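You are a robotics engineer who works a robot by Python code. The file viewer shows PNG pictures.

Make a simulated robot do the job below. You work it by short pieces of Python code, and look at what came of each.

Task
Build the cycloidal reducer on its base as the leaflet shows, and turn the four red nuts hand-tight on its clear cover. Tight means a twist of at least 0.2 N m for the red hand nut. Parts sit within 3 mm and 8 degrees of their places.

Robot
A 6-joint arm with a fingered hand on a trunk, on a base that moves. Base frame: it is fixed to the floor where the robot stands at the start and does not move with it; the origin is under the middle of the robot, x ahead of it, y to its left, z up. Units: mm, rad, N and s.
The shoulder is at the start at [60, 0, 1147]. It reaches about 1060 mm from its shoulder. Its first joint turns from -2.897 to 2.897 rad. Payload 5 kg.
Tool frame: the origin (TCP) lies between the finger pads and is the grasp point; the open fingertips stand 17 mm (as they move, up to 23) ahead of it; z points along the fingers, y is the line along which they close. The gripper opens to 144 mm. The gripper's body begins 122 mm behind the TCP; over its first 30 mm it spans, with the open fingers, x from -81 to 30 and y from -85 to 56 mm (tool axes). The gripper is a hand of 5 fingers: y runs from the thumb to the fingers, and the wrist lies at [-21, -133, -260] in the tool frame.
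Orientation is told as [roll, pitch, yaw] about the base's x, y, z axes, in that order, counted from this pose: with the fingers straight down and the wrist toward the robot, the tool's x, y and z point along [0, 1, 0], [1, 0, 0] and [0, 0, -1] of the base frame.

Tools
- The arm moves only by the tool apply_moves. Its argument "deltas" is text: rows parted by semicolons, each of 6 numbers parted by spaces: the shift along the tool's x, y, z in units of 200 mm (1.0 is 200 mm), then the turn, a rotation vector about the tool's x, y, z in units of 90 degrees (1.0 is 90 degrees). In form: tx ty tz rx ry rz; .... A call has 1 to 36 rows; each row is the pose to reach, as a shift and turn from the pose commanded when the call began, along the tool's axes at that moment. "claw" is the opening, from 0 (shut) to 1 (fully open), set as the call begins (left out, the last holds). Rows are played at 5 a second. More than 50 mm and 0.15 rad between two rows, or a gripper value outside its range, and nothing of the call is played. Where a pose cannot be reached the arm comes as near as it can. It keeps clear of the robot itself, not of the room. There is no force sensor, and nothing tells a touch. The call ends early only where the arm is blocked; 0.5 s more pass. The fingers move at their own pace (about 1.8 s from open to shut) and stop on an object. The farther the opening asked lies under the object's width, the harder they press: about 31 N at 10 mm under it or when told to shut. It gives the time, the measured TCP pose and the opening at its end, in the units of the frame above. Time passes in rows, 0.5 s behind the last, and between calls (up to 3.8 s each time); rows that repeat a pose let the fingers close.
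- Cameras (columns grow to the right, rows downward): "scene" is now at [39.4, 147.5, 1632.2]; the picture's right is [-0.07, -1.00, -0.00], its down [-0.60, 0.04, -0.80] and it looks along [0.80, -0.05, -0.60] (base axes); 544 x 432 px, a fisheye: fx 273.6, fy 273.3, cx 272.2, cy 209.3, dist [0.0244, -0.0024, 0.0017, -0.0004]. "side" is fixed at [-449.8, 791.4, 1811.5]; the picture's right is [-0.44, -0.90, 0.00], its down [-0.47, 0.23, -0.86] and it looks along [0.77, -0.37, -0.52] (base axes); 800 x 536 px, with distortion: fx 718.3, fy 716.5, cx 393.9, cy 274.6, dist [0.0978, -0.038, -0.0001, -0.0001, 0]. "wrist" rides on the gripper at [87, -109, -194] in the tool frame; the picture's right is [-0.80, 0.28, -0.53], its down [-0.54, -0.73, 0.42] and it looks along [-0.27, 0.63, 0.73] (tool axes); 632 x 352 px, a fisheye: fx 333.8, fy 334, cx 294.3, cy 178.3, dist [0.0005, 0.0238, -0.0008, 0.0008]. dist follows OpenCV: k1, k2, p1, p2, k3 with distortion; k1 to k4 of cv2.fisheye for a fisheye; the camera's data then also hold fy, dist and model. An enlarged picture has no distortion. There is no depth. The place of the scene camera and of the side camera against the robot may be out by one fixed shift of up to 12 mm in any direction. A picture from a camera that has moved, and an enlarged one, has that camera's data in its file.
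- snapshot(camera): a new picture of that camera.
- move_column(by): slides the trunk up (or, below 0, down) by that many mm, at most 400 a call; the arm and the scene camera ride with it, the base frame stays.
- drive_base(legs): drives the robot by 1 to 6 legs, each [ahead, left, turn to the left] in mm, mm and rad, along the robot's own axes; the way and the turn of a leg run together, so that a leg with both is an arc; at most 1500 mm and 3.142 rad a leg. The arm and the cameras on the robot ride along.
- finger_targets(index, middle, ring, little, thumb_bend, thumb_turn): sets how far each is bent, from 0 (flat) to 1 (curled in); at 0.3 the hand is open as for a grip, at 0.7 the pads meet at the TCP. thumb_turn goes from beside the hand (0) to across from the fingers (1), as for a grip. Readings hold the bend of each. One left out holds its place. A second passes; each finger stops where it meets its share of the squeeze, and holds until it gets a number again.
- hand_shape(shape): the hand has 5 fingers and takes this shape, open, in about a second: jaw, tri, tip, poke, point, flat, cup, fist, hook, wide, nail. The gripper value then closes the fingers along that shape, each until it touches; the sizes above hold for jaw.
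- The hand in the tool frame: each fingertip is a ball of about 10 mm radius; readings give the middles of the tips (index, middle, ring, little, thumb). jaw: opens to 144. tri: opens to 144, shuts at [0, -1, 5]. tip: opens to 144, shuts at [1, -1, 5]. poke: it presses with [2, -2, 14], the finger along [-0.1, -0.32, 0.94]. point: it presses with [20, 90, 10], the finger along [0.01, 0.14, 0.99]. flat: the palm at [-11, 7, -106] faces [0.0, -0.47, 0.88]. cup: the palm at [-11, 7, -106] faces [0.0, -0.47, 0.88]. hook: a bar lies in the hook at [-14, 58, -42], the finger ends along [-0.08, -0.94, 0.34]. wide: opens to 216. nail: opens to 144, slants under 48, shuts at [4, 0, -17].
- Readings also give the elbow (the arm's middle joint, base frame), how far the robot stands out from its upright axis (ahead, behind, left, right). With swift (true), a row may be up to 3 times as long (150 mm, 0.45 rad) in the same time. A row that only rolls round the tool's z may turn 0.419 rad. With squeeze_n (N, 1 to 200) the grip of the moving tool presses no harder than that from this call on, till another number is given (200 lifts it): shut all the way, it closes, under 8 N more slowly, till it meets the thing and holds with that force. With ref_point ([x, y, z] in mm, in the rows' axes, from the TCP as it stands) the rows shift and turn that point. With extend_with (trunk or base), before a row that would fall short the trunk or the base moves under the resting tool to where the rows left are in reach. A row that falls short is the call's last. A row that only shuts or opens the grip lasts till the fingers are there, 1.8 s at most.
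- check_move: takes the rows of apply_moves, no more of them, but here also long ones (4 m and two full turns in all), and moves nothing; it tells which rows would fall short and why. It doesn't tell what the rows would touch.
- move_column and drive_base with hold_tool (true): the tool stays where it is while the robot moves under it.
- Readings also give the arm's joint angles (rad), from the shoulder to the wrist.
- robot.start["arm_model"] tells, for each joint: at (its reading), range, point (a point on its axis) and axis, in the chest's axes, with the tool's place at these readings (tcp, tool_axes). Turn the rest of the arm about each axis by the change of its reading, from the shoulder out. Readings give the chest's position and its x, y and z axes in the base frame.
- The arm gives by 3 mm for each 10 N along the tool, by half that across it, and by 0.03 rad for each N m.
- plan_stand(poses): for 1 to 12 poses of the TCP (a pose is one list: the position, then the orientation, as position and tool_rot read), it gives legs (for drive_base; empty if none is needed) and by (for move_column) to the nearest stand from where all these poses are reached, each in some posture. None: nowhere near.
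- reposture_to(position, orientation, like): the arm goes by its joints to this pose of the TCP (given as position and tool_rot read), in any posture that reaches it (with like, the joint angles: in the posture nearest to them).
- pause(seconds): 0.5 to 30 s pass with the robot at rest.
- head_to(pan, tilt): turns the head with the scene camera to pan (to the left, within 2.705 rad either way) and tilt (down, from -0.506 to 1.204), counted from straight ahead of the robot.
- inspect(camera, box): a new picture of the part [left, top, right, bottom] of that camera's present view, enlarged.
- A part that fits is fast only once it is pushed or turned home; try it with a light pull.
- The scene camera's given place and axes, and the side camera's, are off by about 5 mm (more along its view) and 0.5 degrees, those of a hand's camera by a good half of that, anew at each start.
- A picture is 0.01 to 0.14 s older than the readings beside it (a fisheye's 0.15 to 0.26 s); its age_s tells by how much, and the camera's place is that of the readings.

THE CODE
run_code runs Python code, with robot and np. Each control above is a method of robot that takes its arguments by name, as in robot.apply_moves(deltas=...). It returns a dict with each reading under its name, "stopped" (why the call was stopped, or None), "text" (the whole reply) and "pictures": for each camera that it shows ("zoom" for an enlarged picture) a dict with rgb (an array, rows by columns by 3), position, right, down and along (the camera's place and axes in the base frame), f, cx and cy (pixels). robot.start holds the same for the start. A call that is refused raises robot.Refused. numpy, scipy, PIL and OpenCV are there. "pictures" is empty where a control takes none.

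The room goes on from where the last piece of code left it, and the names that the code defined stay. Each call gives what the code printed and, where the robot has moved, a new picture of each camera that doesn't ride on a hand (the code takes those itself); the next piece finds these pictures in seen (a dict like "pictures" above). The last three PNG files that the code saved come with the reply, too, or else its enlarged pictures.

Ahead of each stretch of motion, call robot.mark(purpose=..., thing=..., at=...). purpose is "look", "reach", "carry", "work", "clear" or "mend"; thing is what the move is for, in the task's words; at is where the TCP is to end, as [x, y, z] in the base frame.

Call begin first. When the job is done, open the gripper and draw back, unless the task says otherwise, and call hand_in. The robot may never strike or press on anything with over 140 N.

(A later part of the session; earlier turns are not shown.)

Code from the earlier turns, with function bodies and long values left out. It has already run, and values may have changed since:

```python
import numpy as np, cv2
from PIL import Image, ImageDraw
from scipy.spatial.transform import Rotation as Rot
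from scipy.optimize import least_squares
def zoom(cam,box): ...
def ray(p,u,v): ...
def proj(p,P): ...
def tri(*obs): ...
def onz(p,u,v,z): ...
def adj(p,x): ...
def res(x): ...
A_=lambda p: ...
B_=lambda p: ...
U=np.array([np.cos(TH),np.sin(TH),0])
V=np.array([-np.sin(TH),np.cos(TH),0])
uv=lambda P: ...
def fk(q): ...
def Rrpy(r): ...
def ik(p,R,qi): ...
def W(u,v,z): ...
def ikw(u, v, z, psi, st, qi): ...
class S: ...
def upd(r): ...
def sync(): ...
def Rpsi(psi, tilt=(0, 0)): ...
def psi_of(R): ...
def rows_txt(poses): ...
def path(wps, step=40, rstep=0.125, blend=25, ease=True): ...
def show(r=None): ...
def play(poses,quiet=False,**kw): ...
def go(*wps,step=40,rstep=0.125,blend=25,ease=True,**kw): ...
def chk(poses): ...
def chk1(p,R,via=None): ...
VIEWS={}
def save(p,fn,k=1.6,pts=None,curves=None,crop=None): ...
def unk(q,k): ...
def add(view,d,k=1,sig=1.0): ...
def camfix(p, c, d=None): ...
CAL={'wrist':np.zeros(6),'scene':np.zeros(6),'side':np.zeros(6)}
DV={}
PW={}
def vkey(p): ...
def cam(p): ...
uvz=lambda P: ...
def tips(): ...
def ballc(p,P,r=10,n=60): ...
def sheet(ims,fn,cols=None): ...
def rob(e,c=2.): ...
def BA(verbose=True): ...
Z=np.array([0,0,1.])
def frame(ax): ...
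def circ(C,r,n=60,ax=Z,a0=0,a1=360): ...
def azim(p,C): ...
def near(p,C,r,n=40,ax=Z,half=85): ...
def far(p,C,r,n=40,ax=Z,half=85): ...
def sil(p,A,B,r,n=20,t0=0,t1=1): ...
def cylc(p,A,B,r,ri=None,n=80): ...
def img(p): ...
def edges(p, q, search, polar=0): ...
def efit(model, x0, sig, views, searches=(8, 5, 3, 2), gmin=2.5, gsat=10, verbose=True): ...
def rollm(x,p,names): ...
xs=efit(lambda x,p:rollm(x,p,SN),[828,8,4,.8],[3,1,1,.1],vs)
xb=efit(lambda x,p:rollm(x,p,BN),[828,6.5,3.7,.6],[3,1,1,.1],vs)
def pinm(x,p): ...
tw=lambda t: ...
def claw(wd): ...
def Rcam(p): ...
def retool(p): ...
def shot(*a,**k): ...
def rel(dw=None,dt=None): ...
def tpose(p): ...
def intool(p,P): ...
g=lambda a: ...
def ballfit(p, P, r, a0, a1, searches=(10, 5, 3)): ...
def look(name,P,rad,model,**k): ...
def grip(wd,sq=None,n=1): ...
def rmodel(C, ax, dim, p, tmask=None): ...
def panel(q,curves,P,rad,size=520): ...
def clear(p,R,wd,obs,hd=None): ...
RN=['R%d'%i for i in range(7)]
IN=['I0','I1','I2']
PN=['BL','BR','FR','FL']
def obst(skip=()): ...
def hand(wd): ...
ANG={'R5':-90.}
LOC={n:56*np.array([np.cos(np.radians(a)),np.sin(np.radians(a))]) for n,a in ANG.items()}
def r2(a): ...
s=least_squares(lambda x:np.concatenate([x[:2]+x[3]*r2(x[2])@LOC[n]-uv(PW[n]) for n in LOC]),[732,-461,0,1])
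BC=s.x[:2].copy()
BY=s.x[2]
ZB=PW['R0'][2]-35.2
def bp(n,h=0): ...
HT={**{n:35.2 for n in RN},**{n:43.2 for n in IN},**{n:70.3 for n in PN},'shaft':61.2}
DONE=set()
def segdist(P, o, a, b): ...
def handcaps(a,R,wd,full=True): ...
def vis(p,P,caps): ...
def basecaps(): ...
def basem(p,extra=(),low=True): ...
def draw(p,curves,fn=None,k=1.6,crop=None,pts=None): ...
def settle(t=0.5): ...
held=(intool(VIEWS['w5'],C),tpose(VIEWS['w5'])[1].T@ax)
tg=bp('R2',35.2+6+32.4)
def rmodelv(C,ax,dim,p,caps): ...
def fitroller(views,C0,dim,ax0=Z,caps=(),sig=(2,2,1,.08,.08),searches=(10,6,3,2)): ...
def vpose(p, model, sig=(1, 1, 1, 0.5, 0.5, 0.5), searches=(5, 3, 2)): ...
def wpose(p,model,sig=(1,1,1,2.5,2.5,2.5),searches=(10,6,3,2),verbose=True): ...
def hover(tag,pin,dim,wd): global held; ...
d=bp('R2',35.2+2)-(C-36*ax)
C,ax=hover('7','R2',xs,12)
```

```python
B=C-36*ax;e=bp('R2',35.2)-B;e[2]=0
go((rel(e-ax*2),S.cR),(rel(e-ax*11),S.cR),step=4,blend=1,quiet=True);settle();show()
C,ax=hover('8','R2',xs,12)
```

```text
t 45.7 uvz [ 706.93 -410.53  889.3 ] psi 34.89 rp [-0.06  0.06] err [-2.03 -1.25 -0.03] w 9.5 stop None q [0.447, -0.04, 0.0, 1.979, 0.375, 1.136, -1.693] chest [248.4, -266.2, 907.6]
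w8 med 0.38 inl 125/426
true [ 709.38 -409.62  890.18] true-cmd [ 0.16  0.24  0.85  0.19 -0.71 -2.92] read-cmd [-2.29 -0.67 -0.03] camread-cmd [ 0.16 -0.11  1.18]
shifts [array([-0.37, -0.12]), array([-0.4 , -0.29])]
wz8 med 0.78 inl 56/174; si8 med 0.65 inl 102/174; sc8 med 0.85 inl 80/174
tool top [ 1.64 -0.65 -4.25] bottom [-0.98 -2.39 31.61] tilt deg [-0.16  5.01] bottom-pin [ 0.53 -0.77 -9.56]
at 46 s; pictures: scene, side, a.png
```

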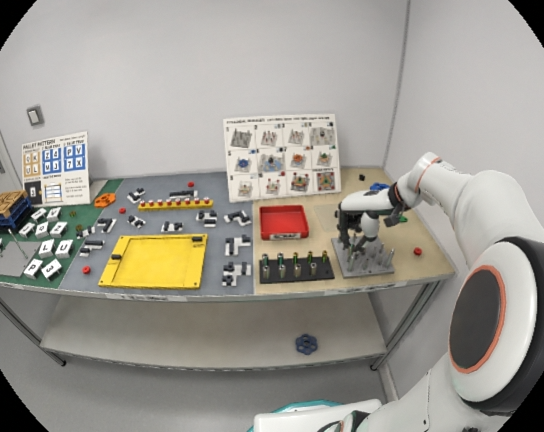

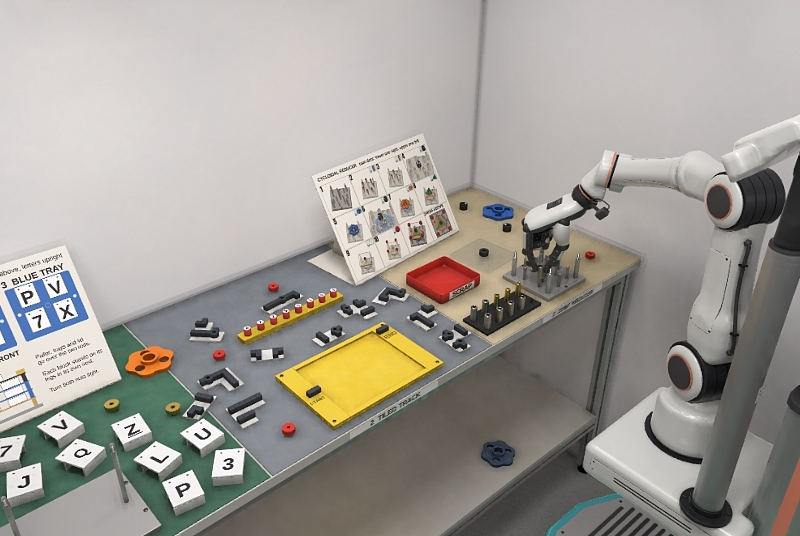

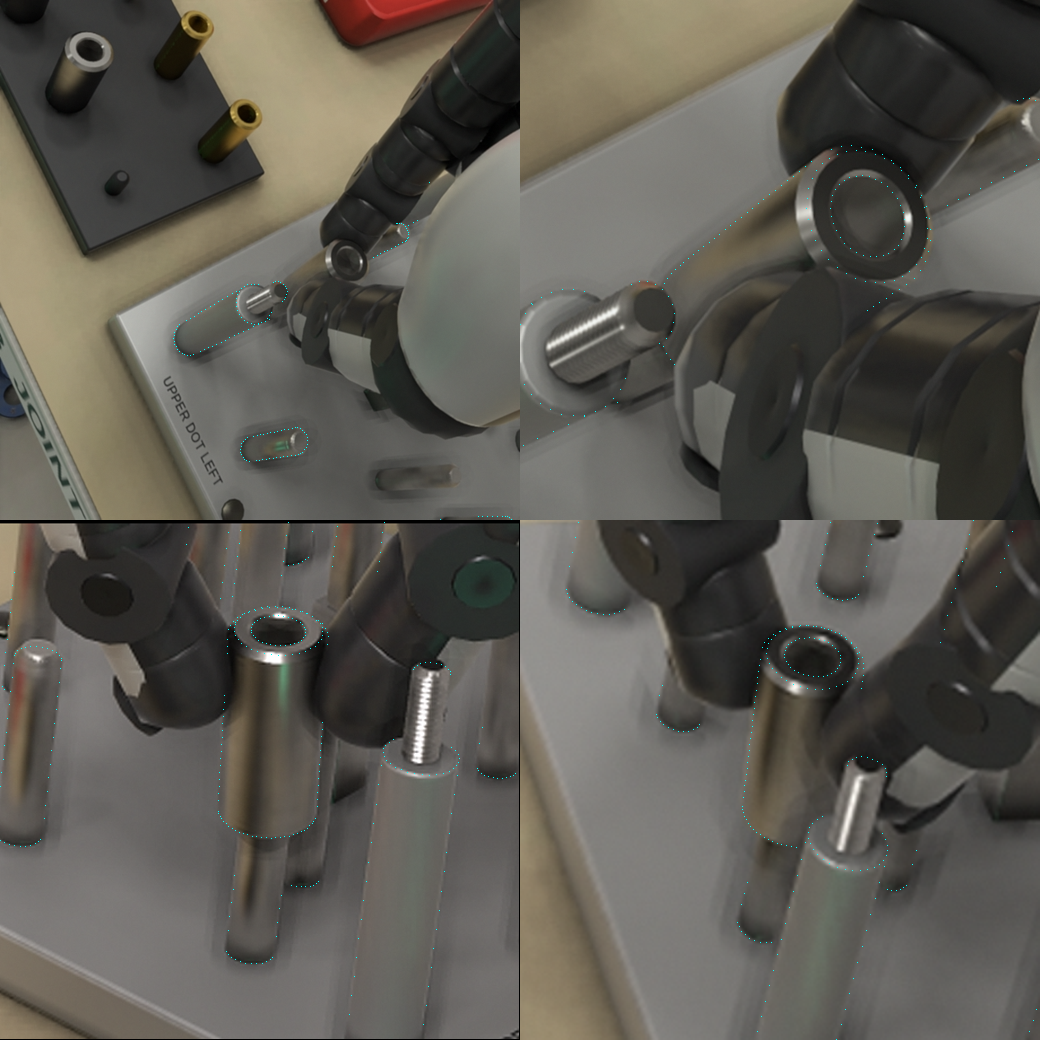

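```python
e=bp('R2',37)-C;print(e)
go((rel(e*[1,1,0.15]),S.cR),(rel(e),S.cR),step=6,blend=1,quiet=True);show()
robot.mark(purpose='clear',thing='steel roller',at=(S.cp+Z*60).tolist())
grip(23,200)
def snap3(tag,P,rad=45,size=520):
    vs=[cam(shot(c[:2]+tag,c,P,rad*(1.5 if c=='side' else 1))) for c in ('wrist','side','scene')]
    sheet([panel(q,[],P,rad*.97,size) for q in vs],'a.png');return vs
vs=snap3('9',bp('R2',25))
```

```text
[  0.21  -2.41 -24.5 ]
t 47.2 uvz [ 707.84 -413.27  865.  ] psi 34.89 rp [-0.06  0.06] err [-0.65 -1.24  0.17] w 9.5 stop None q [0.454, -0.017, 0.0, 2.019, 0.424, 1.084, -1.733] chest [248.4, -266.1, 907.6]
t 48.7 uvz [ 707.69 -413.43  865.1 ] psi 34.89 rp [-0.06  0.06] err [-0.75 -1.44  0.27] w 22.5 stop None q [0.454, -0.017, 0.0, 2.019, 0.422, 1.084, -1.731] chest [248.4, -266.2, 907.6]
[1.0, 21.9, 6.3] [-0.6, -22.8, 3.7]
at 49 s; pictures: scene, side, a.png
```

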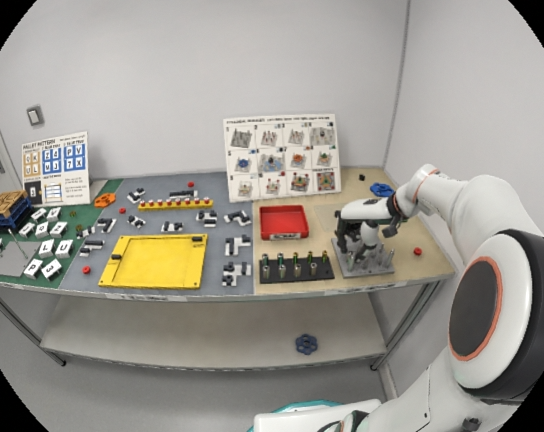

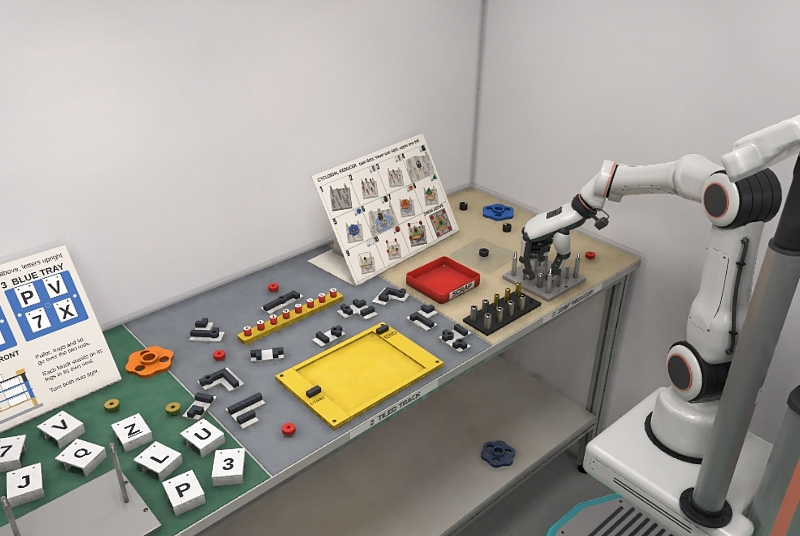

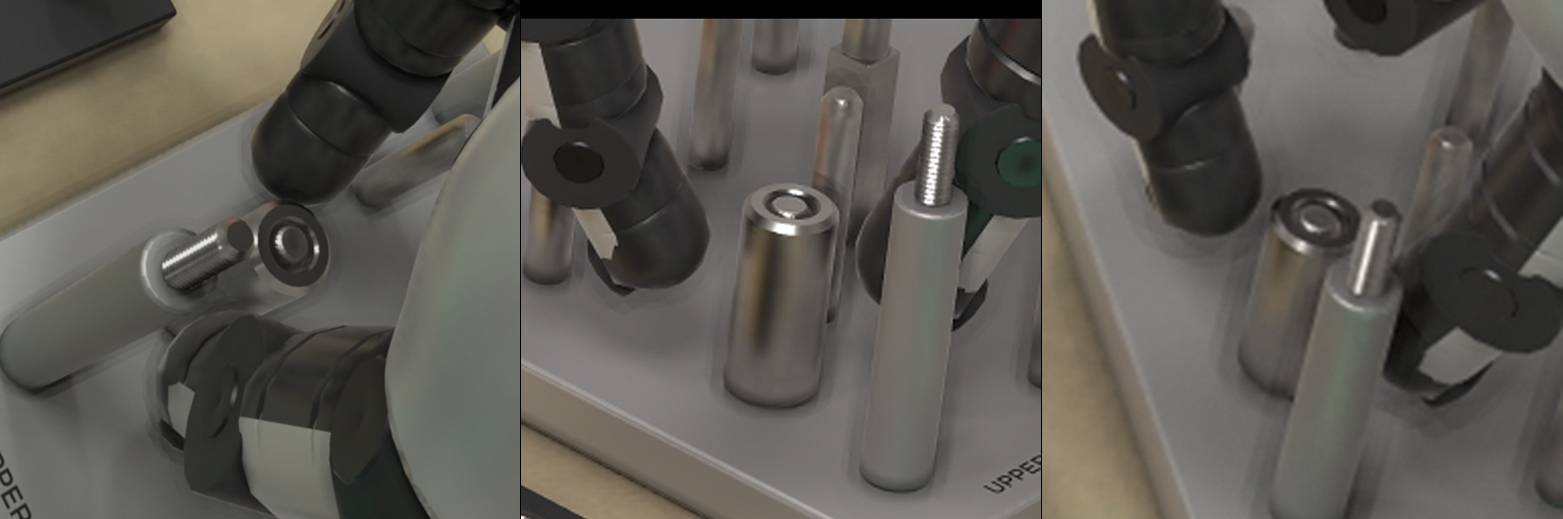

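```python
DONE.add('R2');RACK=['S1','S2','S3','S4','S6','S7','B1','B2','B3']
def allobs(skip=()):
    o={n:(bp(n),8 if n in DONE else 4,869) for n in RN};o.update({n:(bp(n),3.3,876.2) for n in IN});o.update({n+'b':(bp(n),6.5,869) for n in IN if n in DONE})
    o.update({n:(bp(n),6,887) for n in PN});o.update({n+'s':(bp(n),3,903.3) for n in PN});o['shaft']=(bp('shaft'),4,894.2);o['sq']=(bp('shaft'),7,871)
    o.update({n:(PW[n],8 if n[0]=='S' else 6.5,864.6) for n in RACK})
    return {k:v for k,v in o.items() if k not in skip}
def pathclear(ps,wd,skip=(),extra=None,hd=None):
    best=(1e9,);prev=(S.cp,S.cR);ob=allobs(skip);h=lambda w_:(hd or hand)(w_)+(extra or [])
    for p_,R_ in ps:
        for t in (.33,.66,1):
            c=clear(prev[0]+(p_-prev[0])*t,R_,wd,ob,h)
            if c[0]<best[0]: best=c+(uvz(p_).round(0),)
        prev=(p_,R_)
    return best
def rackm(q,caps,skip=()):
    o=[];cy={n:(PW[n]-Z*34,PW[n]-Z*3,8.5) for n in RACK}
    for n in RACK:
        if n in skip: continue
        for c in rollm(xs if n[0]=='S' else xb,q,[n]): o.append((c,vis(q,c,list(caps)+[v for k,v in cy.items() if k!=n])))
    return o
GZ=860.6;PIN=np.array([0.5,-0.8,0])
def to_rack(n,psi,wd=24):
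    R=Rpsi(psi);tg=np.r_[PW[n][:2],GZ+6]-R@PIN
    robot.mark(purpose='reach',thing='steel roller' if n[0]=='S' else 'brass bush',at=(tg-Z*6).tolist())
    ps=path([(np.r_[S.cp[:2],930],S.cR),(np.r_[tg[:2],926],R),(tg,R)],step=24,blend=13)
    c=pathclear(ps[1:],wd,skip=[n]);print('clear',c);assert c[0]>1
    play(ps,quiet=True);settle();show()
def centre(tag,n,wd=24):
    hc=handcaps(S.p,S.R,wd);dim=xs if n[0]=='S' else xb
    p=look('w'+tag,PW[n]+S.R@np.array([12,10,8]),65,lambda q:rackm(q,hc)+basem(q,hc));q=cam(p)
    C,ax=fitroller([q],PW[n],dim,Z,hc,sig=(1,1,.05,.005,.005),searches=(5,3,2));t=intool(p,C);print('moved',uvz(C)-uvz(PW[n]),'in tool',t)
    draw(q,rackm(q,hc)+basem(q,hc),'a.png',1);return t
to_rack('S4',40)
t=centre('10','S4')
```

```text
clear (np.float64(3.9), 'R2', 3, array([ 709., -412.,  895.]))
t 52.1 uvz [ 675.14 -305.06  865.8 ] psi 39.99 rp [0.   0.23] err [-1.68 -1.76 -0.8 ] w 22.3 stop None q [0.234, -0.173, 0.0, 2.173, 0.429, 0.99, -1.585] chest [248.2, -265.9, 907.6]
w10 med 0.51 inl 250/1280
true [ 676.89 -304.23  865.42] true-cmd [-0.33 -0.43 -1.18 -0.96 -1.22 -2.13] read-cmd [-2.08 -1.26 -0.8 ] camread-cmd [ 0.38 -1.03 -0.19]
w10 med 0.68 inl 90/174
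moved [ 0.27 -0.07  0.  ] in tool [ 0.38 -0.1   0.84]
at 52 s; pictures: scene, side, a.png
```

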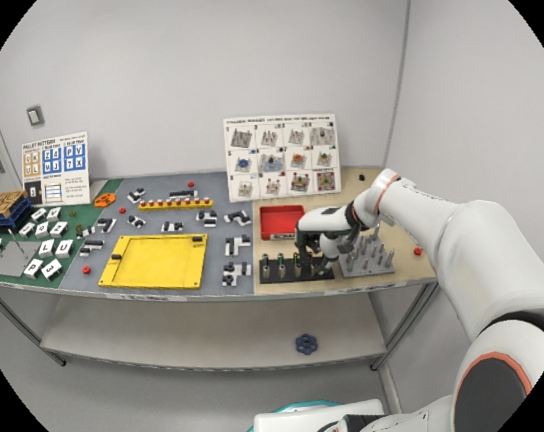

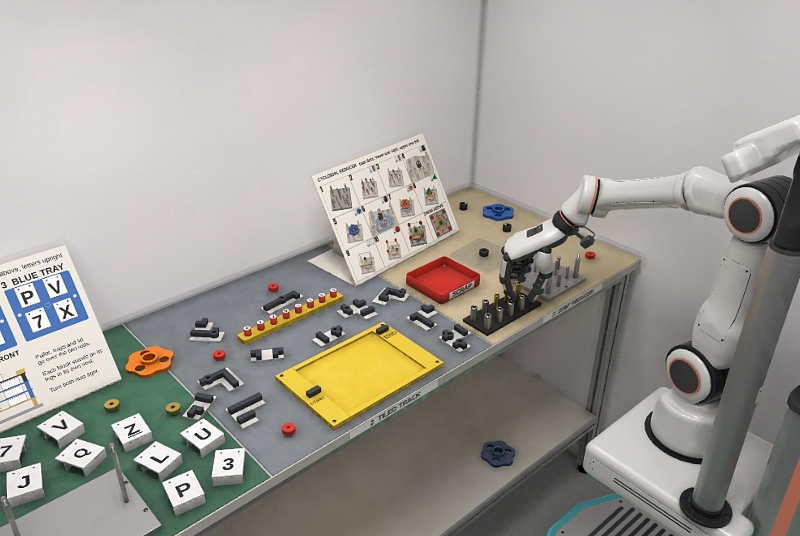

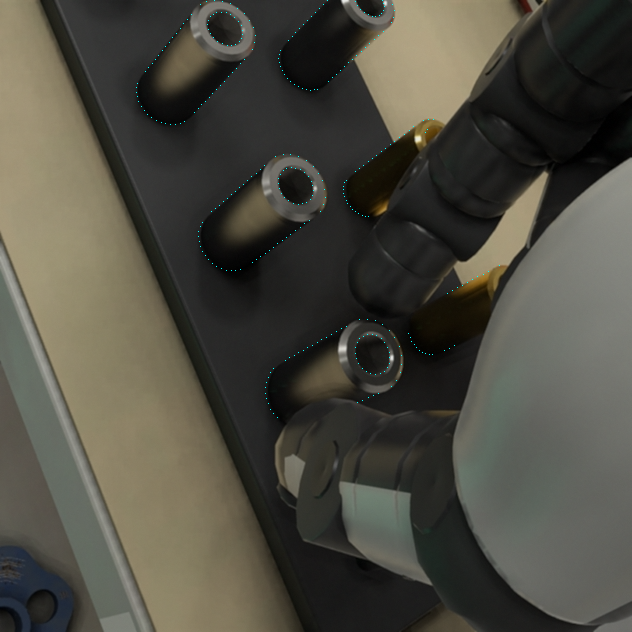

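```python
def take(n,t,ztop=-3.9,sq=7):
    global held
    go((rel(dt=t-PIN-[0,0,ztop]),S.cR),step=3,quiet=True);grip(0,sq);RACK.remove(n)
    held=(np.array([0.9,-0.6,ztop]),np.array([0,0.015,-1.]))
def to_pin(pin,psi,dim,gap=4.5):
    R=Rpsi(psi);bot=held[0]-36*held[1];tg=bp(pin,HT[pin]+gap)-R@bot
    robot.mark(purpose='carry',thing='steel roller' if dim is xs else 'brass bush',at=(bp(pin,1)-R@bot).tolist())
    ps=path([(np.r_[S.cp[:2],944],S.cR),(np.r_[tg[:2],944],R),(tg,R)],step=24,blend=14)
    c=pathclear(ps,13,skip=[pin],extra=[(held[0],bot-[0,0,5],dim[1])]);print('clear',c);assert c[0]>1
    play(ps,quiet=True);settle();show()
take('S4',t);to_pin('R6',45,xs)
C,ax=hover('11','R6',xs,12)
```

```text
t 54.3 uvz [ 676.92 -303.47  862.  ] psi 39.99 rp [0.   0.23] err [-0.87 -0.27  0.14] w 10.7 stop None q [0.23, -0.168, 0.0, 2.176, 0.436, 0.981, -1.587] chest [248.2, -265.9, 907.6]
[0.5, 13.9, 6.3] [-0.4, -17.1, 4.7]
clear (np.float64(10.5), 'BR', 12, array([ 777., -496.,  911.]))
t 59.3 uvz [ 776.1 -495.2  905.3] psi 44.97 rp [0.11 0.  ] err [-1.4   0.39  0.57] w 7.6 stop None q [0.55, 0.29, 0.0, 1.543, 0.257, 1.445, -1.957] chest [248.8, -265.0, 908.0]
w11 med 0.38 inl 465/726
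true [ 776.79 -495.72  905.21] true-cmd [-0.55  0.22  0.48  1.7  -0.34 -0.76] read-cmd [-1.25  0.74  0.57] camread-cmd [-0.85  1.09  1.01]
shifts [array([-0.41, -0.  ]), array([-0.39, -0.27])]
wz11 med 0.45 inl 89/174; si11 med 0.93 inl 88/174; sc11 med 0.51 inl 135/174
tool top [ 0.73 -0.22 -2.1 ] bottom [ 0.58 -1.45 33.88] tilt deg [1.17 1.46] bottom-pin [-0.53 -0.17  3.19]
at 59 s; pictures: scene, side, a.png
```

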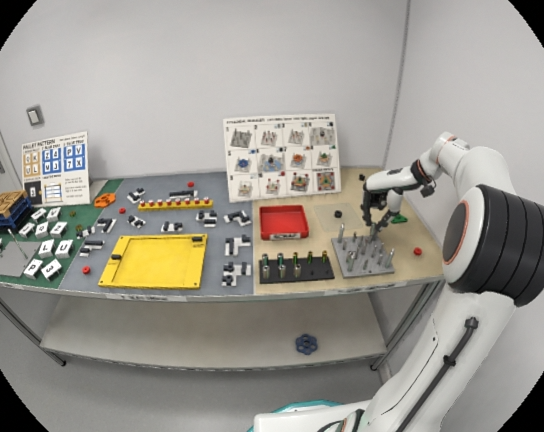

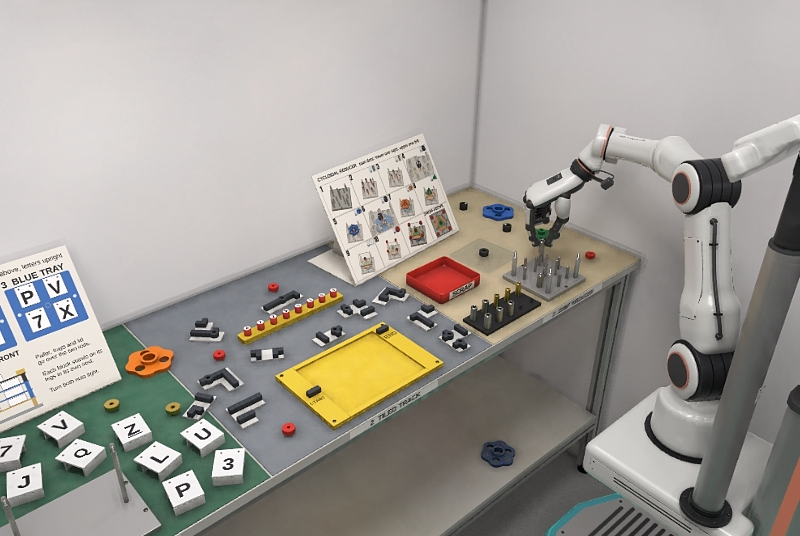

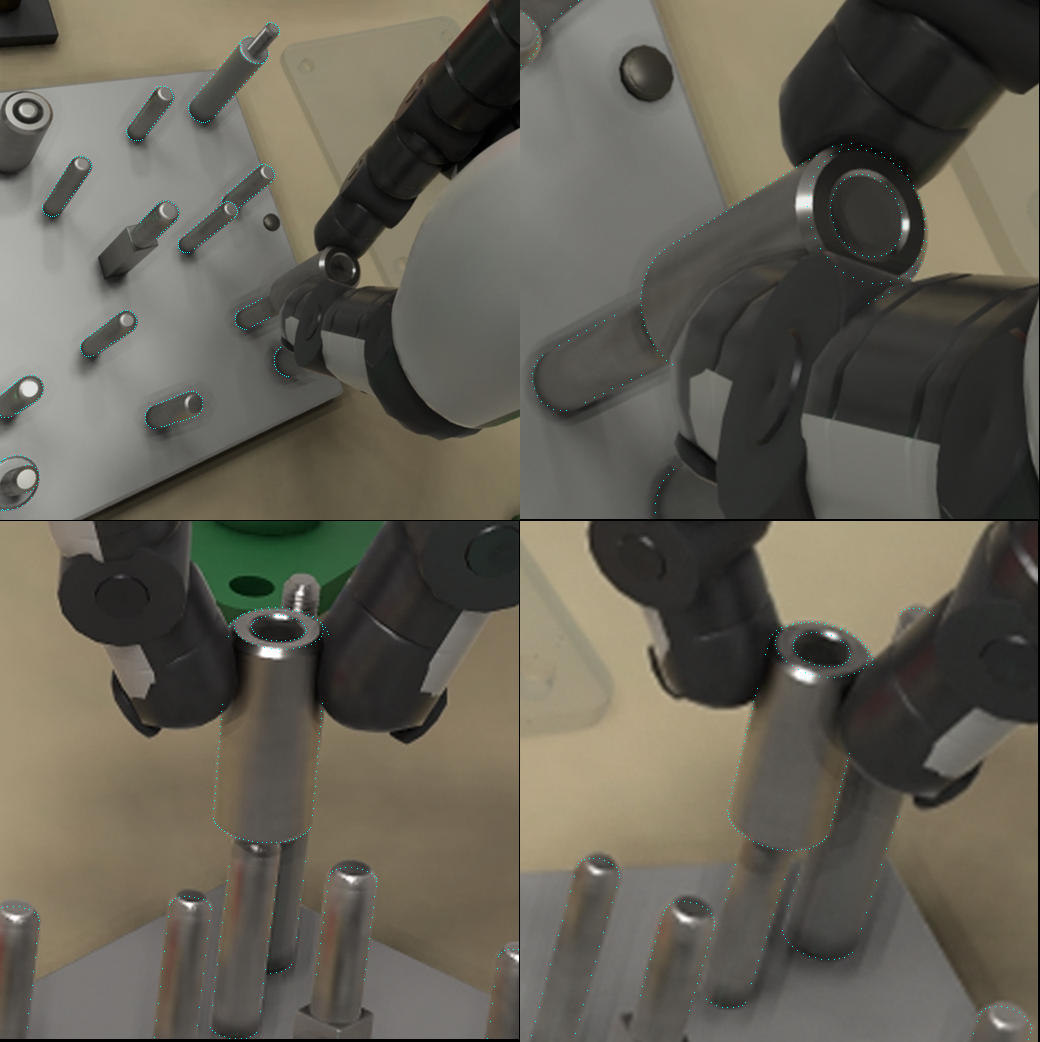

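```python
def insert(pin,C,ax,drop=0,wd=23,tag='x'):
    B=C-36*ax;e1=bp(pin,HT[pin]+.8)-B;e2=bp(pin,37+drop)-C;em=e1+(e2-e1)*.25
    ps=path([(rel(e1),S.cR),(rel(em),S.cR)],step=4,blend=1,ease=False)
    n=int(np.ceil(abs(e2[2]-em[2])/7.5));ps+=[(rel(em+(e2-em)*np.sin(np.pi/2*(k+1)/(n+1))**1.1),S.cR) for k in range(n+1)]
    print('clear',clear(ps[-1][0],S.cR,wd,allobs([pin,pin+'b'])))
    play(ps)
def release(pin,wd=23):
    robot.mark(purpose='clear',thing='steel roller' if pin[0]=='R' else 'brass bush',at=np.r_[S.cp[:2],930].tolist())
    grip(wd,200);DONE.add(pin)
insert('R6',C,ax,0)
assert S.r['width']>5 and abs((S.p-S.cp)[2])<2.5
release('R6');vs=snap3('12',bp('R6',25),size=400)
```

```text
clear (np.float64(3.4), 'BRs', 5)
t 61.1 uvz [ 775.72 -496.96  867.5 ] psi 44.97 rp [0.11 0.  ] err [-1.29 -0.64  0.14] w 7.4 stop None q [0.552, 0.316, 0.0, 1.604, 0.309, 1.363, -1.986] chest [248.8, -264.9, 908.0]
t 62.6 uvz [ 775.67 -497.15  867.7 ] psi 44.97 rp [0.11 0.  ] err [-1.29 -0.84  0.34] w 22.8 stop None q [0.552, 0.316, 0.0, 1.602, 0.309, 1.363, -1.986] chest [248.8, -265.0, 908.0]
[1.2, 21.8, 5.5] [0.3, -23.2, 4.9]
at 63 s; pictures: scene, side, a.png
```

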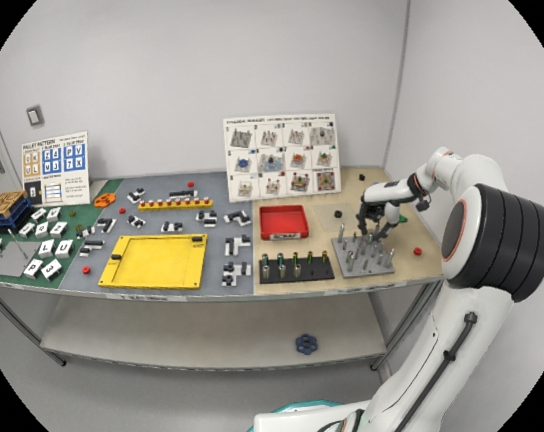

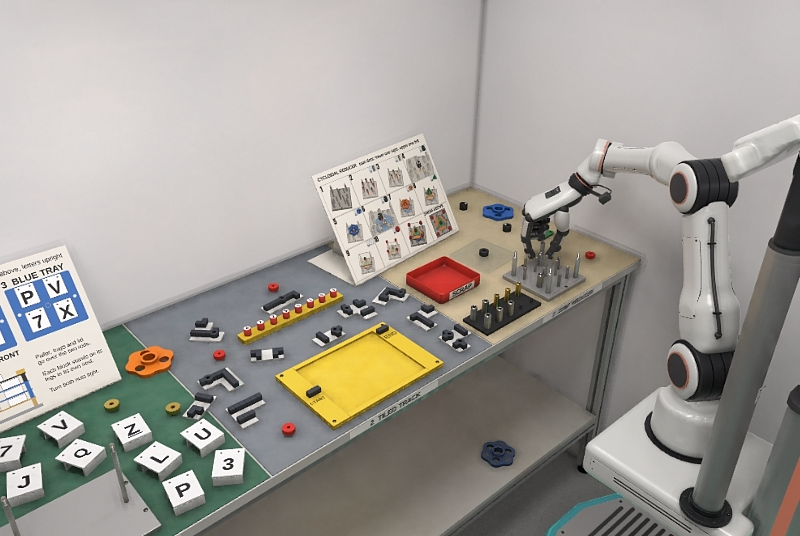

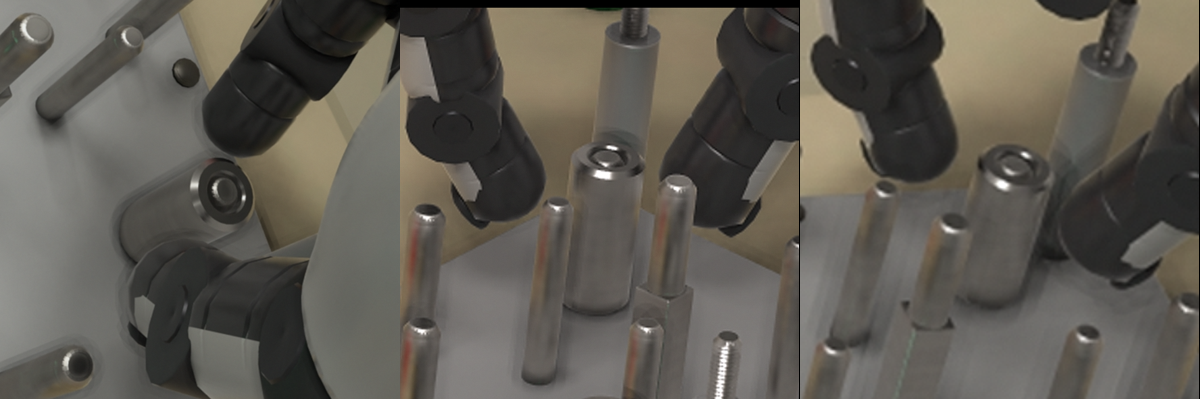

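```python
def fetch(n,psi1,pin,psi2,tag):
    global C,ax
    to_rack(n,psi1,23);t=centre(tag+'a',n,23);assert np.abs(t[:2]-PIN[:2]).max()<2.5 and abs(t[2]-2)<3
    take(n,t);assert S.r['width']>2
    dim=xs if n[0]=='S' else xb
    to_pin(pin,psi2,dim);C,ax=hover(tag+'b',pin,dim,12 if n[0]=='S' else 9)
    for dr in range(0,25):
        c=clear(tpose(VIEWS['w'+tag+'b'])[0]+bp(pin,37+dr)-C,S.cR,23 if n[0]=='S' else 19,allobs([pin,pin+'b']))
        if c[0]>=2.5: break
    print('release height',dr,c);S.dr=dr
fetch('S3',42,'R5',44,'13')
```

```text
clear (np.float64(3.8), 'R6', 3, array([ 777., -497.,  897.]))
t 67.3 uvz [ 676.36 -263.72  866.1 ] psi 42.11 rp [-0.11 -0.06] err [-0.7  -0.08 -0.5 ] w 21.9 stop None q [0.133, -0.182, 0.0, 2.182, 0.429, 0.946, -1.51] chest [248.9, -265.0, 907.5]
w13a med 0.58 inl 249/1118
true [ 676.96 -263.47  866.4 ] true-cmd [-0.08  0.36 -0.2  -1.59  0.83 -1.28] read-cmd [-0.69  0.11 -0.5 ] camread-cmd [-0.99 -0.01  0.24]
w13a med 0.61 inl 90/174
moved [ 0.42 -0.11  0.  ] in tool [-0.19 -0.74  1.8 ]
t 70.0 uvz [ 677.39 -266.39  862.  ] psi 42.11 rp [ 0.   -0.06] err [ 0.39 -2.06  1.1 ] w 12.2 stop None q [0.138, -0.175, 0.0, 2.189, 0.443, 0.937, -1.525] chest [248.9, -265.0, 907.5]
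[1.7, 15.7, 4.5] [-1.1, -16.3, 3.9]
clear (np.float64(11.3), 'S2', 0, array([ 678., -264.,  871.]))
t 75.0 uvz [ 731.71 -518.13  904.2 ] psi 43.77 rp [-0.06 -0.11] err [-1.64 -1.38 -0.53] w 9.9 stop None q [0.63, 0.213, 0.0, 1.646, 0.258, 1.463, -2.03] chest [249.4, -265.5, 907.5]
w13b med 0.28 inl 555/712
true [ 733.36 -517.65  905.04] true-cmd [-0.3  -0.42  0.31  3.03 -3.52 -2.76] read-cmd [-1.95 -0.9  -0.53] camread-cmd [-0.5   0.05  0.53]
shifts [array([-0.13, -0.29]), array([-0.31, -0.26])]
wz13b med 2.83 inl 9/174; si13b med 0.80 inl 81/174; sc13b med 0.48 inl 112/174
tool top [ 1.01  0.9  -2.53] bottom [ 2.24 -0.61 33.41] tilt deg [2.84 0.13] bottom-pin [-0.7   0.99  3.49]
release height 3 (np.float64(3.1), 'BRs', 10)
at 75 s; pictures: scene, side, a.png
```

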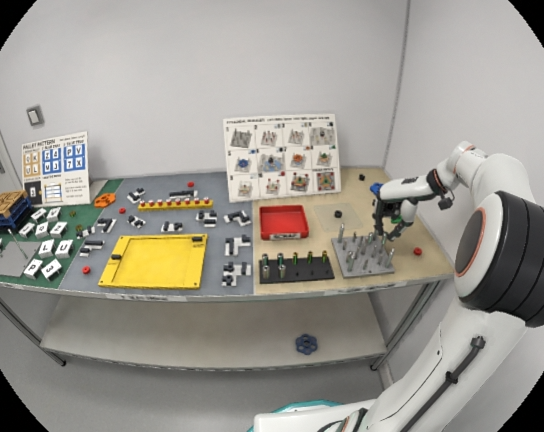

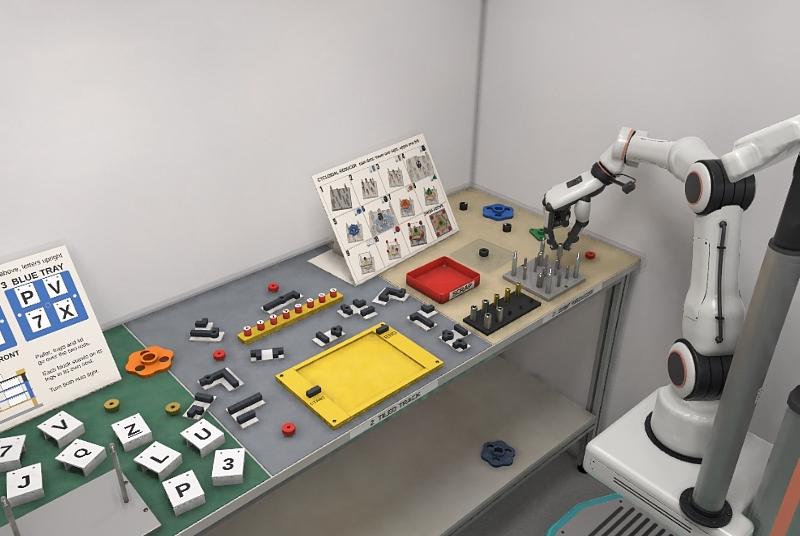

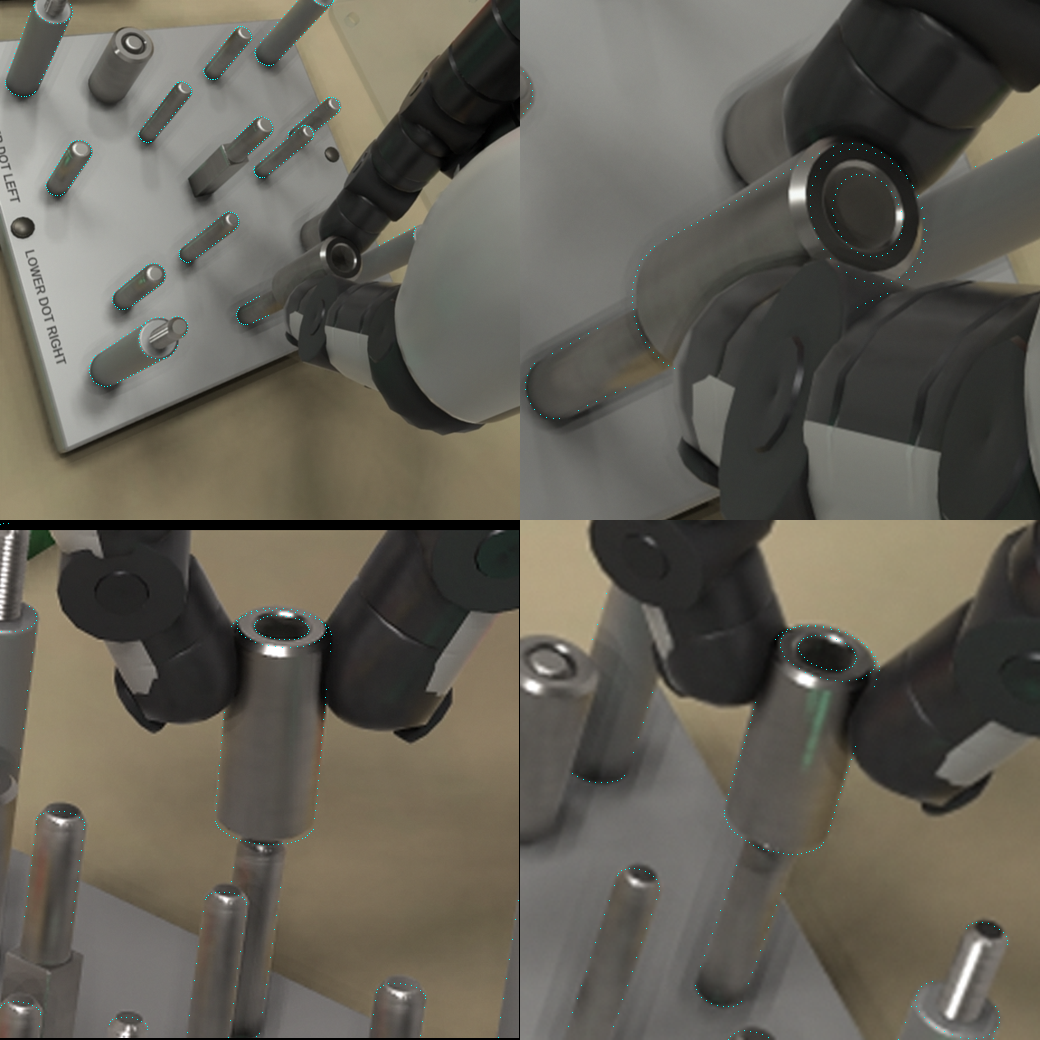

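```python
def score(views,curvesf):
    t=0
    for p in views:
        for c,m in curvesf(p):
            q=proj(p,c);pt,nr,g=edges(p,q,2);d=np.abs(((q-pt)*nr).sum(1));t+=(np.clip((g-2)/8,0,1)*np.exp(-d**2/2)*(1 if m is None else m)).sum()
    return t
def fitroller(views,C0,dim,ax0=Z,caps=(),sig=(2,2,1.5,.08,.08),searches=(10,6,3,2)):
    f=lambda x:(C0+U*x[0]+V*x[1]+Z*x[2],ax0+U*x[3]+V*x[4])
    M={id(p):[m for _,m in rmodelv(C0,ax0,dim,p,caps)] for p in views};mod=lambda x,p:list(zip(rmodel(*f(x),dim,p),M[id(p)]))
    best=None;starts=[np.zeros(5)]
    if len(views)>1:
        x1=efit(mod,np.zeros(5),np.array(sig)/3,views[1:],searches,verbose=False);starts+=[x1]+[np.r_[1.3*np.cos(a),1.3*np.sin(a),0.5,0,0] for a in np.arange(0,6.2,1.571)]
    for x0 in starts:
        x=efit(mod,x0,np.array(sig)/2,views,(16,)+tuple(searches) if len(views)>1 else searches,verbose=False);sc=score(views,lambda p:mod(x,p))
        if best is None or sc>best[0]: best=(sc,x)
    x=efit(mod,best[1],np.array(sig)/2,views,(3,2));C,ax=f(x);return C,ax/np.linalg.norm(ax)
C,ax=hover('13c','R5',xs,12)
```

```text
w13c med 0.31 inl 556/712
true [ 733.37 -517.67  905.03] true-cmd [-0.28 -0.44  0.3   2.96 -3.55 -2.89] read-cmd [-1.95 -0.9  -0.53] camread-cmd [-0.5   0.05  0.53]
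shifts [array([-0.18, -0.2 ]), array([-0.32, -0.25])]
wz13c med 0.84 inl 69/174; si13c med 0.77 inl 102/174; sc13c med 0.46 inl 120/174
tool top [ 2.67  0.88 -3.45] bottom [ 2.15 -0.46 32.52] tilt deg [0.72 1.97] bottom-pin [-0.52  1.    4.37]
at 75 s; pictures: a.png
```

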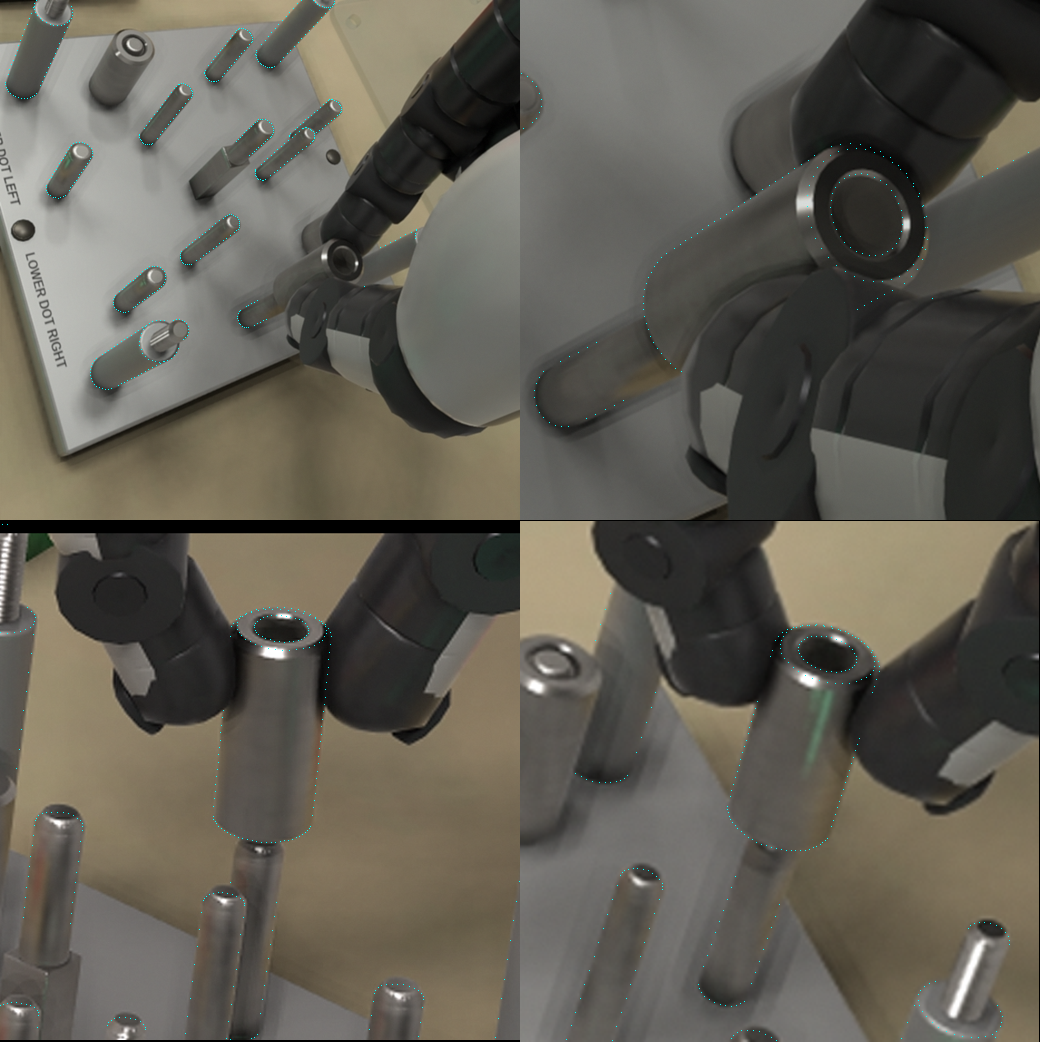

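```python
def seated(tag,pin,drop,dim):
    # check, before letting go, that the roller went down with the hand
    C0=S.p+S.R@held[0];hc=handcaps(S.p,S.R,12);p=shot('wz'+tag,'wrist',C0-Z*10,40);Image.fromarray(p['rgb']).resize((400,400)).save('b.png')
    return S.r['width']>2 and abs((S.p-S.cp)[2])<2.5
def put(pin,drop,tag):
    w0=S.r['width'];insert(pin,C,ax,drop)
    assert abs(S.r['width']-w0)<2.5 and abs((S.p-S.cp)[2])<2.5,'check'
    release(pin,23 if pin[0]=='R' else 19)
    vs=[cam(shot(c[:2]+tag,c,bp(pin,25),40*(1.5 if c=='side' else 1))) for c in ('wrist','side')]
    sheet([panel(q,[],bp(pin,25),38,330) for q in vs],'b.png')
    # the wrist picture must show the roller's top at its seat
    dim=xs if pin[0]=='R' else xb;q=vs[0];hc=handcaps(S.p,S.R,22)
    Cs,_=fitroller(vs,bp(pin,36),dim,Z,hc,sig=(1,1,2,.01,.01));print('seat offset',uvz(Cs)-uvz(bp(pin,36)))
put('R5',4,'14')
fetch('S2',-35,'R4',-42,'15')
```

```text
clear (np.float64(2.9), 'BRs', 10)
t 77.0 uvz [ 732.41 -519.36  869.3 ] psi 43.77 rp [-0.06 -0.11] err [-1.29 -0.24 -0.88] w 9.9 stop None q [0.634, 0.239, 0.0, 1.7, 0.305, 1.388, -2.059] chest [249.4, -265.5, 907.5]
t 78.5 uvz [ 732.29 -519.43  869.4 ] psi 43.77 rp [-0.06 -0.11] err [-1.39 -0.34 -0.78] w 20.3 stop None q [0.634, 0.239, 0.0, 1.7, 0.305, 1.388, -2.059] chest [249.4, -265.5, 907.5]
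[0.5, 21.5, 6.6] [-0.4, -22.8, 5.8]
wr14 med 0.72 inl 89/174; si14 med 0.99 inl 77/174
seat offset [-0.12 -0.13  0.09]
clear (np.float64(4.2), 'R5', 0, array([ 734., -519.,  901.]))
t 83.3 uvz [ 675.72 -224.99  866.7 ] psi -34.78 rp [0.06 0.  ] err [-0.97 -0.14  0.1 ] w 20.3 stop None q [-0.442, -0.199, 0.0, 2.196, -1.004, 1.08, 1.14] chest [248.7, -264.8, 907.5]
w15a med 0.56 inl 245/366
true [ 676.27 -225.64  866.33] true-cmd [-0.42 -0.53 -0.27  0.7  -1.75  4.02] read-cmd [-0.98  0.12  0.1 ] camread-cmd [-0.06 -0.23  0.  ]
w15a med 0.46 inl 97/174
moved [-0.15 -0.1  -0.  ] in tool [ 1.01 -0.82  1.8 ]
t 86.4 uvz [ 675.59 -226.2   861.5 ] psi -34.78 rp [0.06 0.  ] err [-0.92 -1.83  0.6 ] w 9.8 stop None q [-0.442, -0.19, 0.0, 2.204, -1.007, 1.065, 1.157] chest [248.8, -264.8, 907.5]
[1.7, 14.5, 5.9] [-0.1, -16.9, 3.3]
clear (np.float64(7.0), 'FLs', 12, array([ 685., -417.,  944.]))
t 91.0 uvz [ 686.73 -501.    905.5 ] psi -42.06 rp [-0.17  0.06] err [-0.98 -3.48  0.77] w 10.3 stop None q [0.298, -0.225, 0.0, 2.122, -0.623, 0.805, 0.475] chest [248.9, -265.3, 907.5]
w15b med 0.46 inl 333/610
true [ 688.73 -499.9   905.99] true-cmd [ 0.15 -2.    1.26 -1.83  1.7  -0.01] read-cmd [-1.86 -3.1   0.77] camread-cmd [ 1.1  -1.55  1.98]
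shifts [array([-0.04, -0.25]), array([-0.34, -0.26])]
wz15b med 0.56 inl 81/174; si15b med 0.49 inl 51/174; sc15b med 0.75 inl 29/174
tool top [ 1.49 -0.88 -5.39] bottom [ 1.43 -1.39 30.61] tilt deg [ 0.78 -0.4 ] bottom-pin [ 0.25 -1.48  7.25]
release height 7 (np.float64(2.8), 'FRs', 5)
at 91 s; pictures: scene, side, b.png, a.png
```

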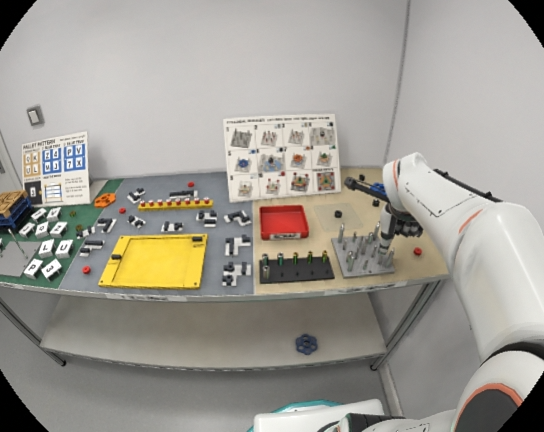

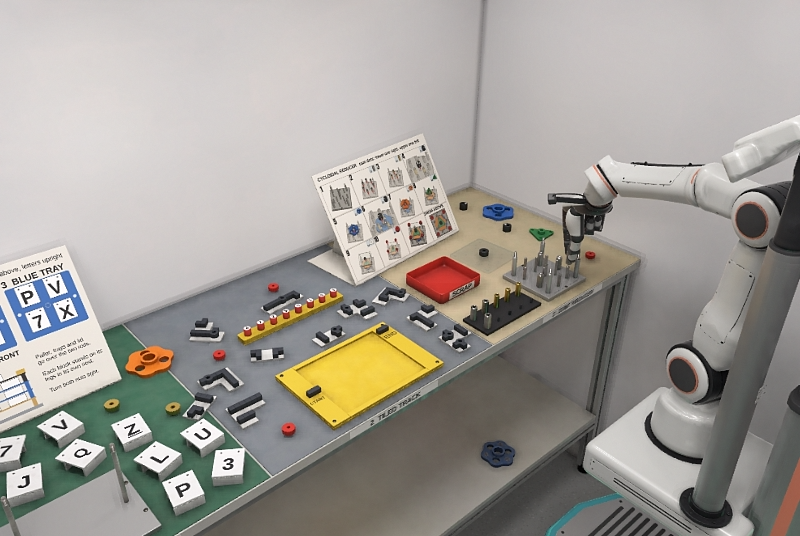

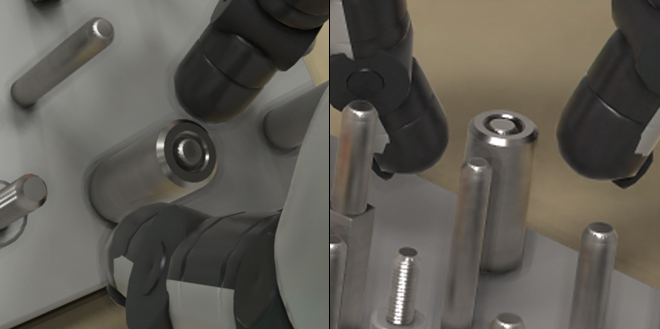

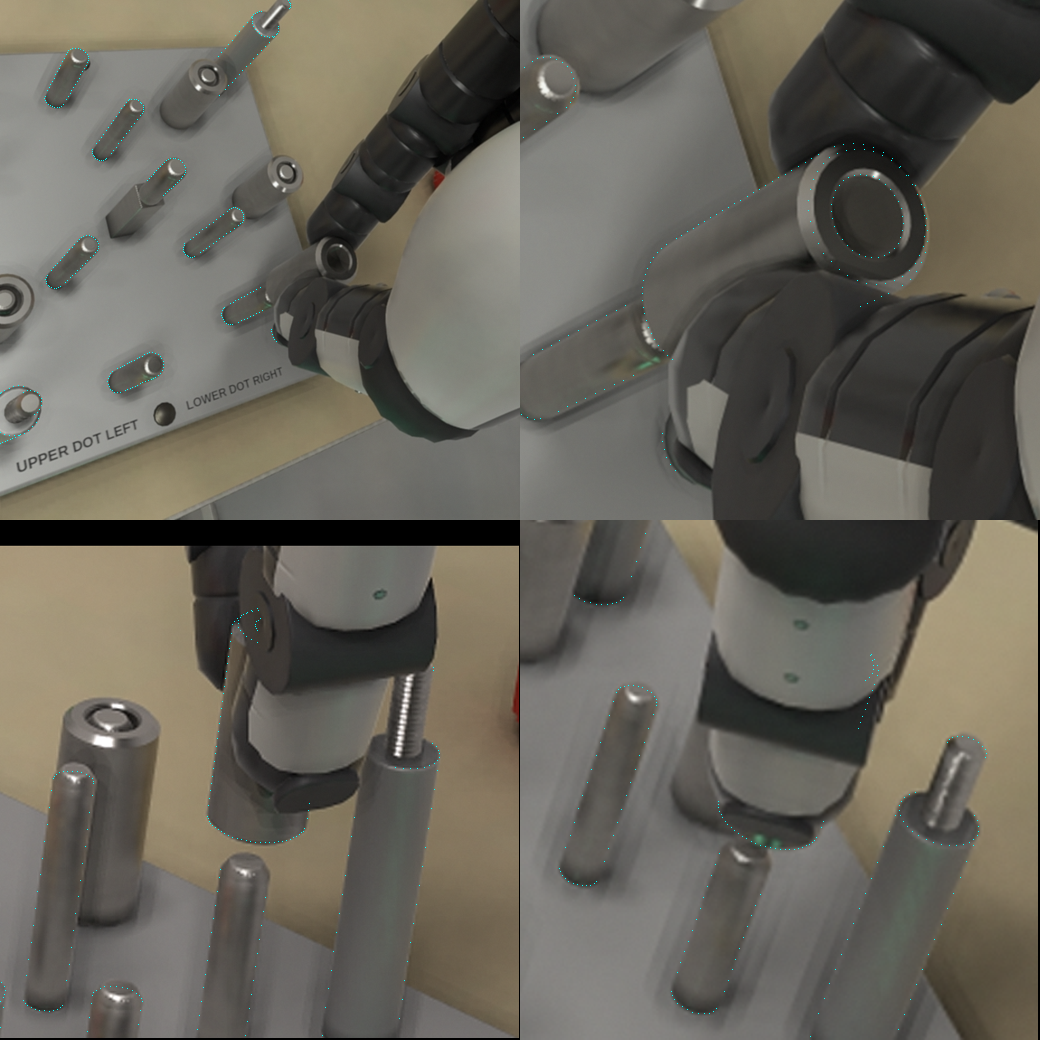

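```python
def closein(pin,tag,gap=1.8,k=.75):
    global C,ax
    dim=xs if pin[0]=='R' else xb;d=bp(pin,HT[pin]+gap)-(C-36*ax);d[:2]*=k
    go((rel(d),S.cR),step=4,quiet=True);settle();C,ax=hover(tag,pin,dim,12 if pin[0]=='R' else 9)
closein('R4','16')
```

```text
w16 med 0.45 inl 367/618
true [ 687.75 -498.26  900.06] true-cmd [-0.65 -1.47  0.78 -2.63  0.09  0.22] read-cmd [-1.8  -1.27  0.92] camread-cmd [-0.33 -1.44  1.13]
shifts [array([-0.04, -0.23]), array([-0.37, -0.25])]
wz16 med 0.55 inl 88/174; si16 med 0.28 inl 52/174; sc16 med 0.43 inl 27/174
tool top [ 1.54 -0.96 -5.52] bottom [ 1.5  -1.49 30.48] tilt deg [ 0.72 -0.36] bottom-pin [-0.72  0.24  1.45]
at 92 s; pictures: scene, side, a.png
```

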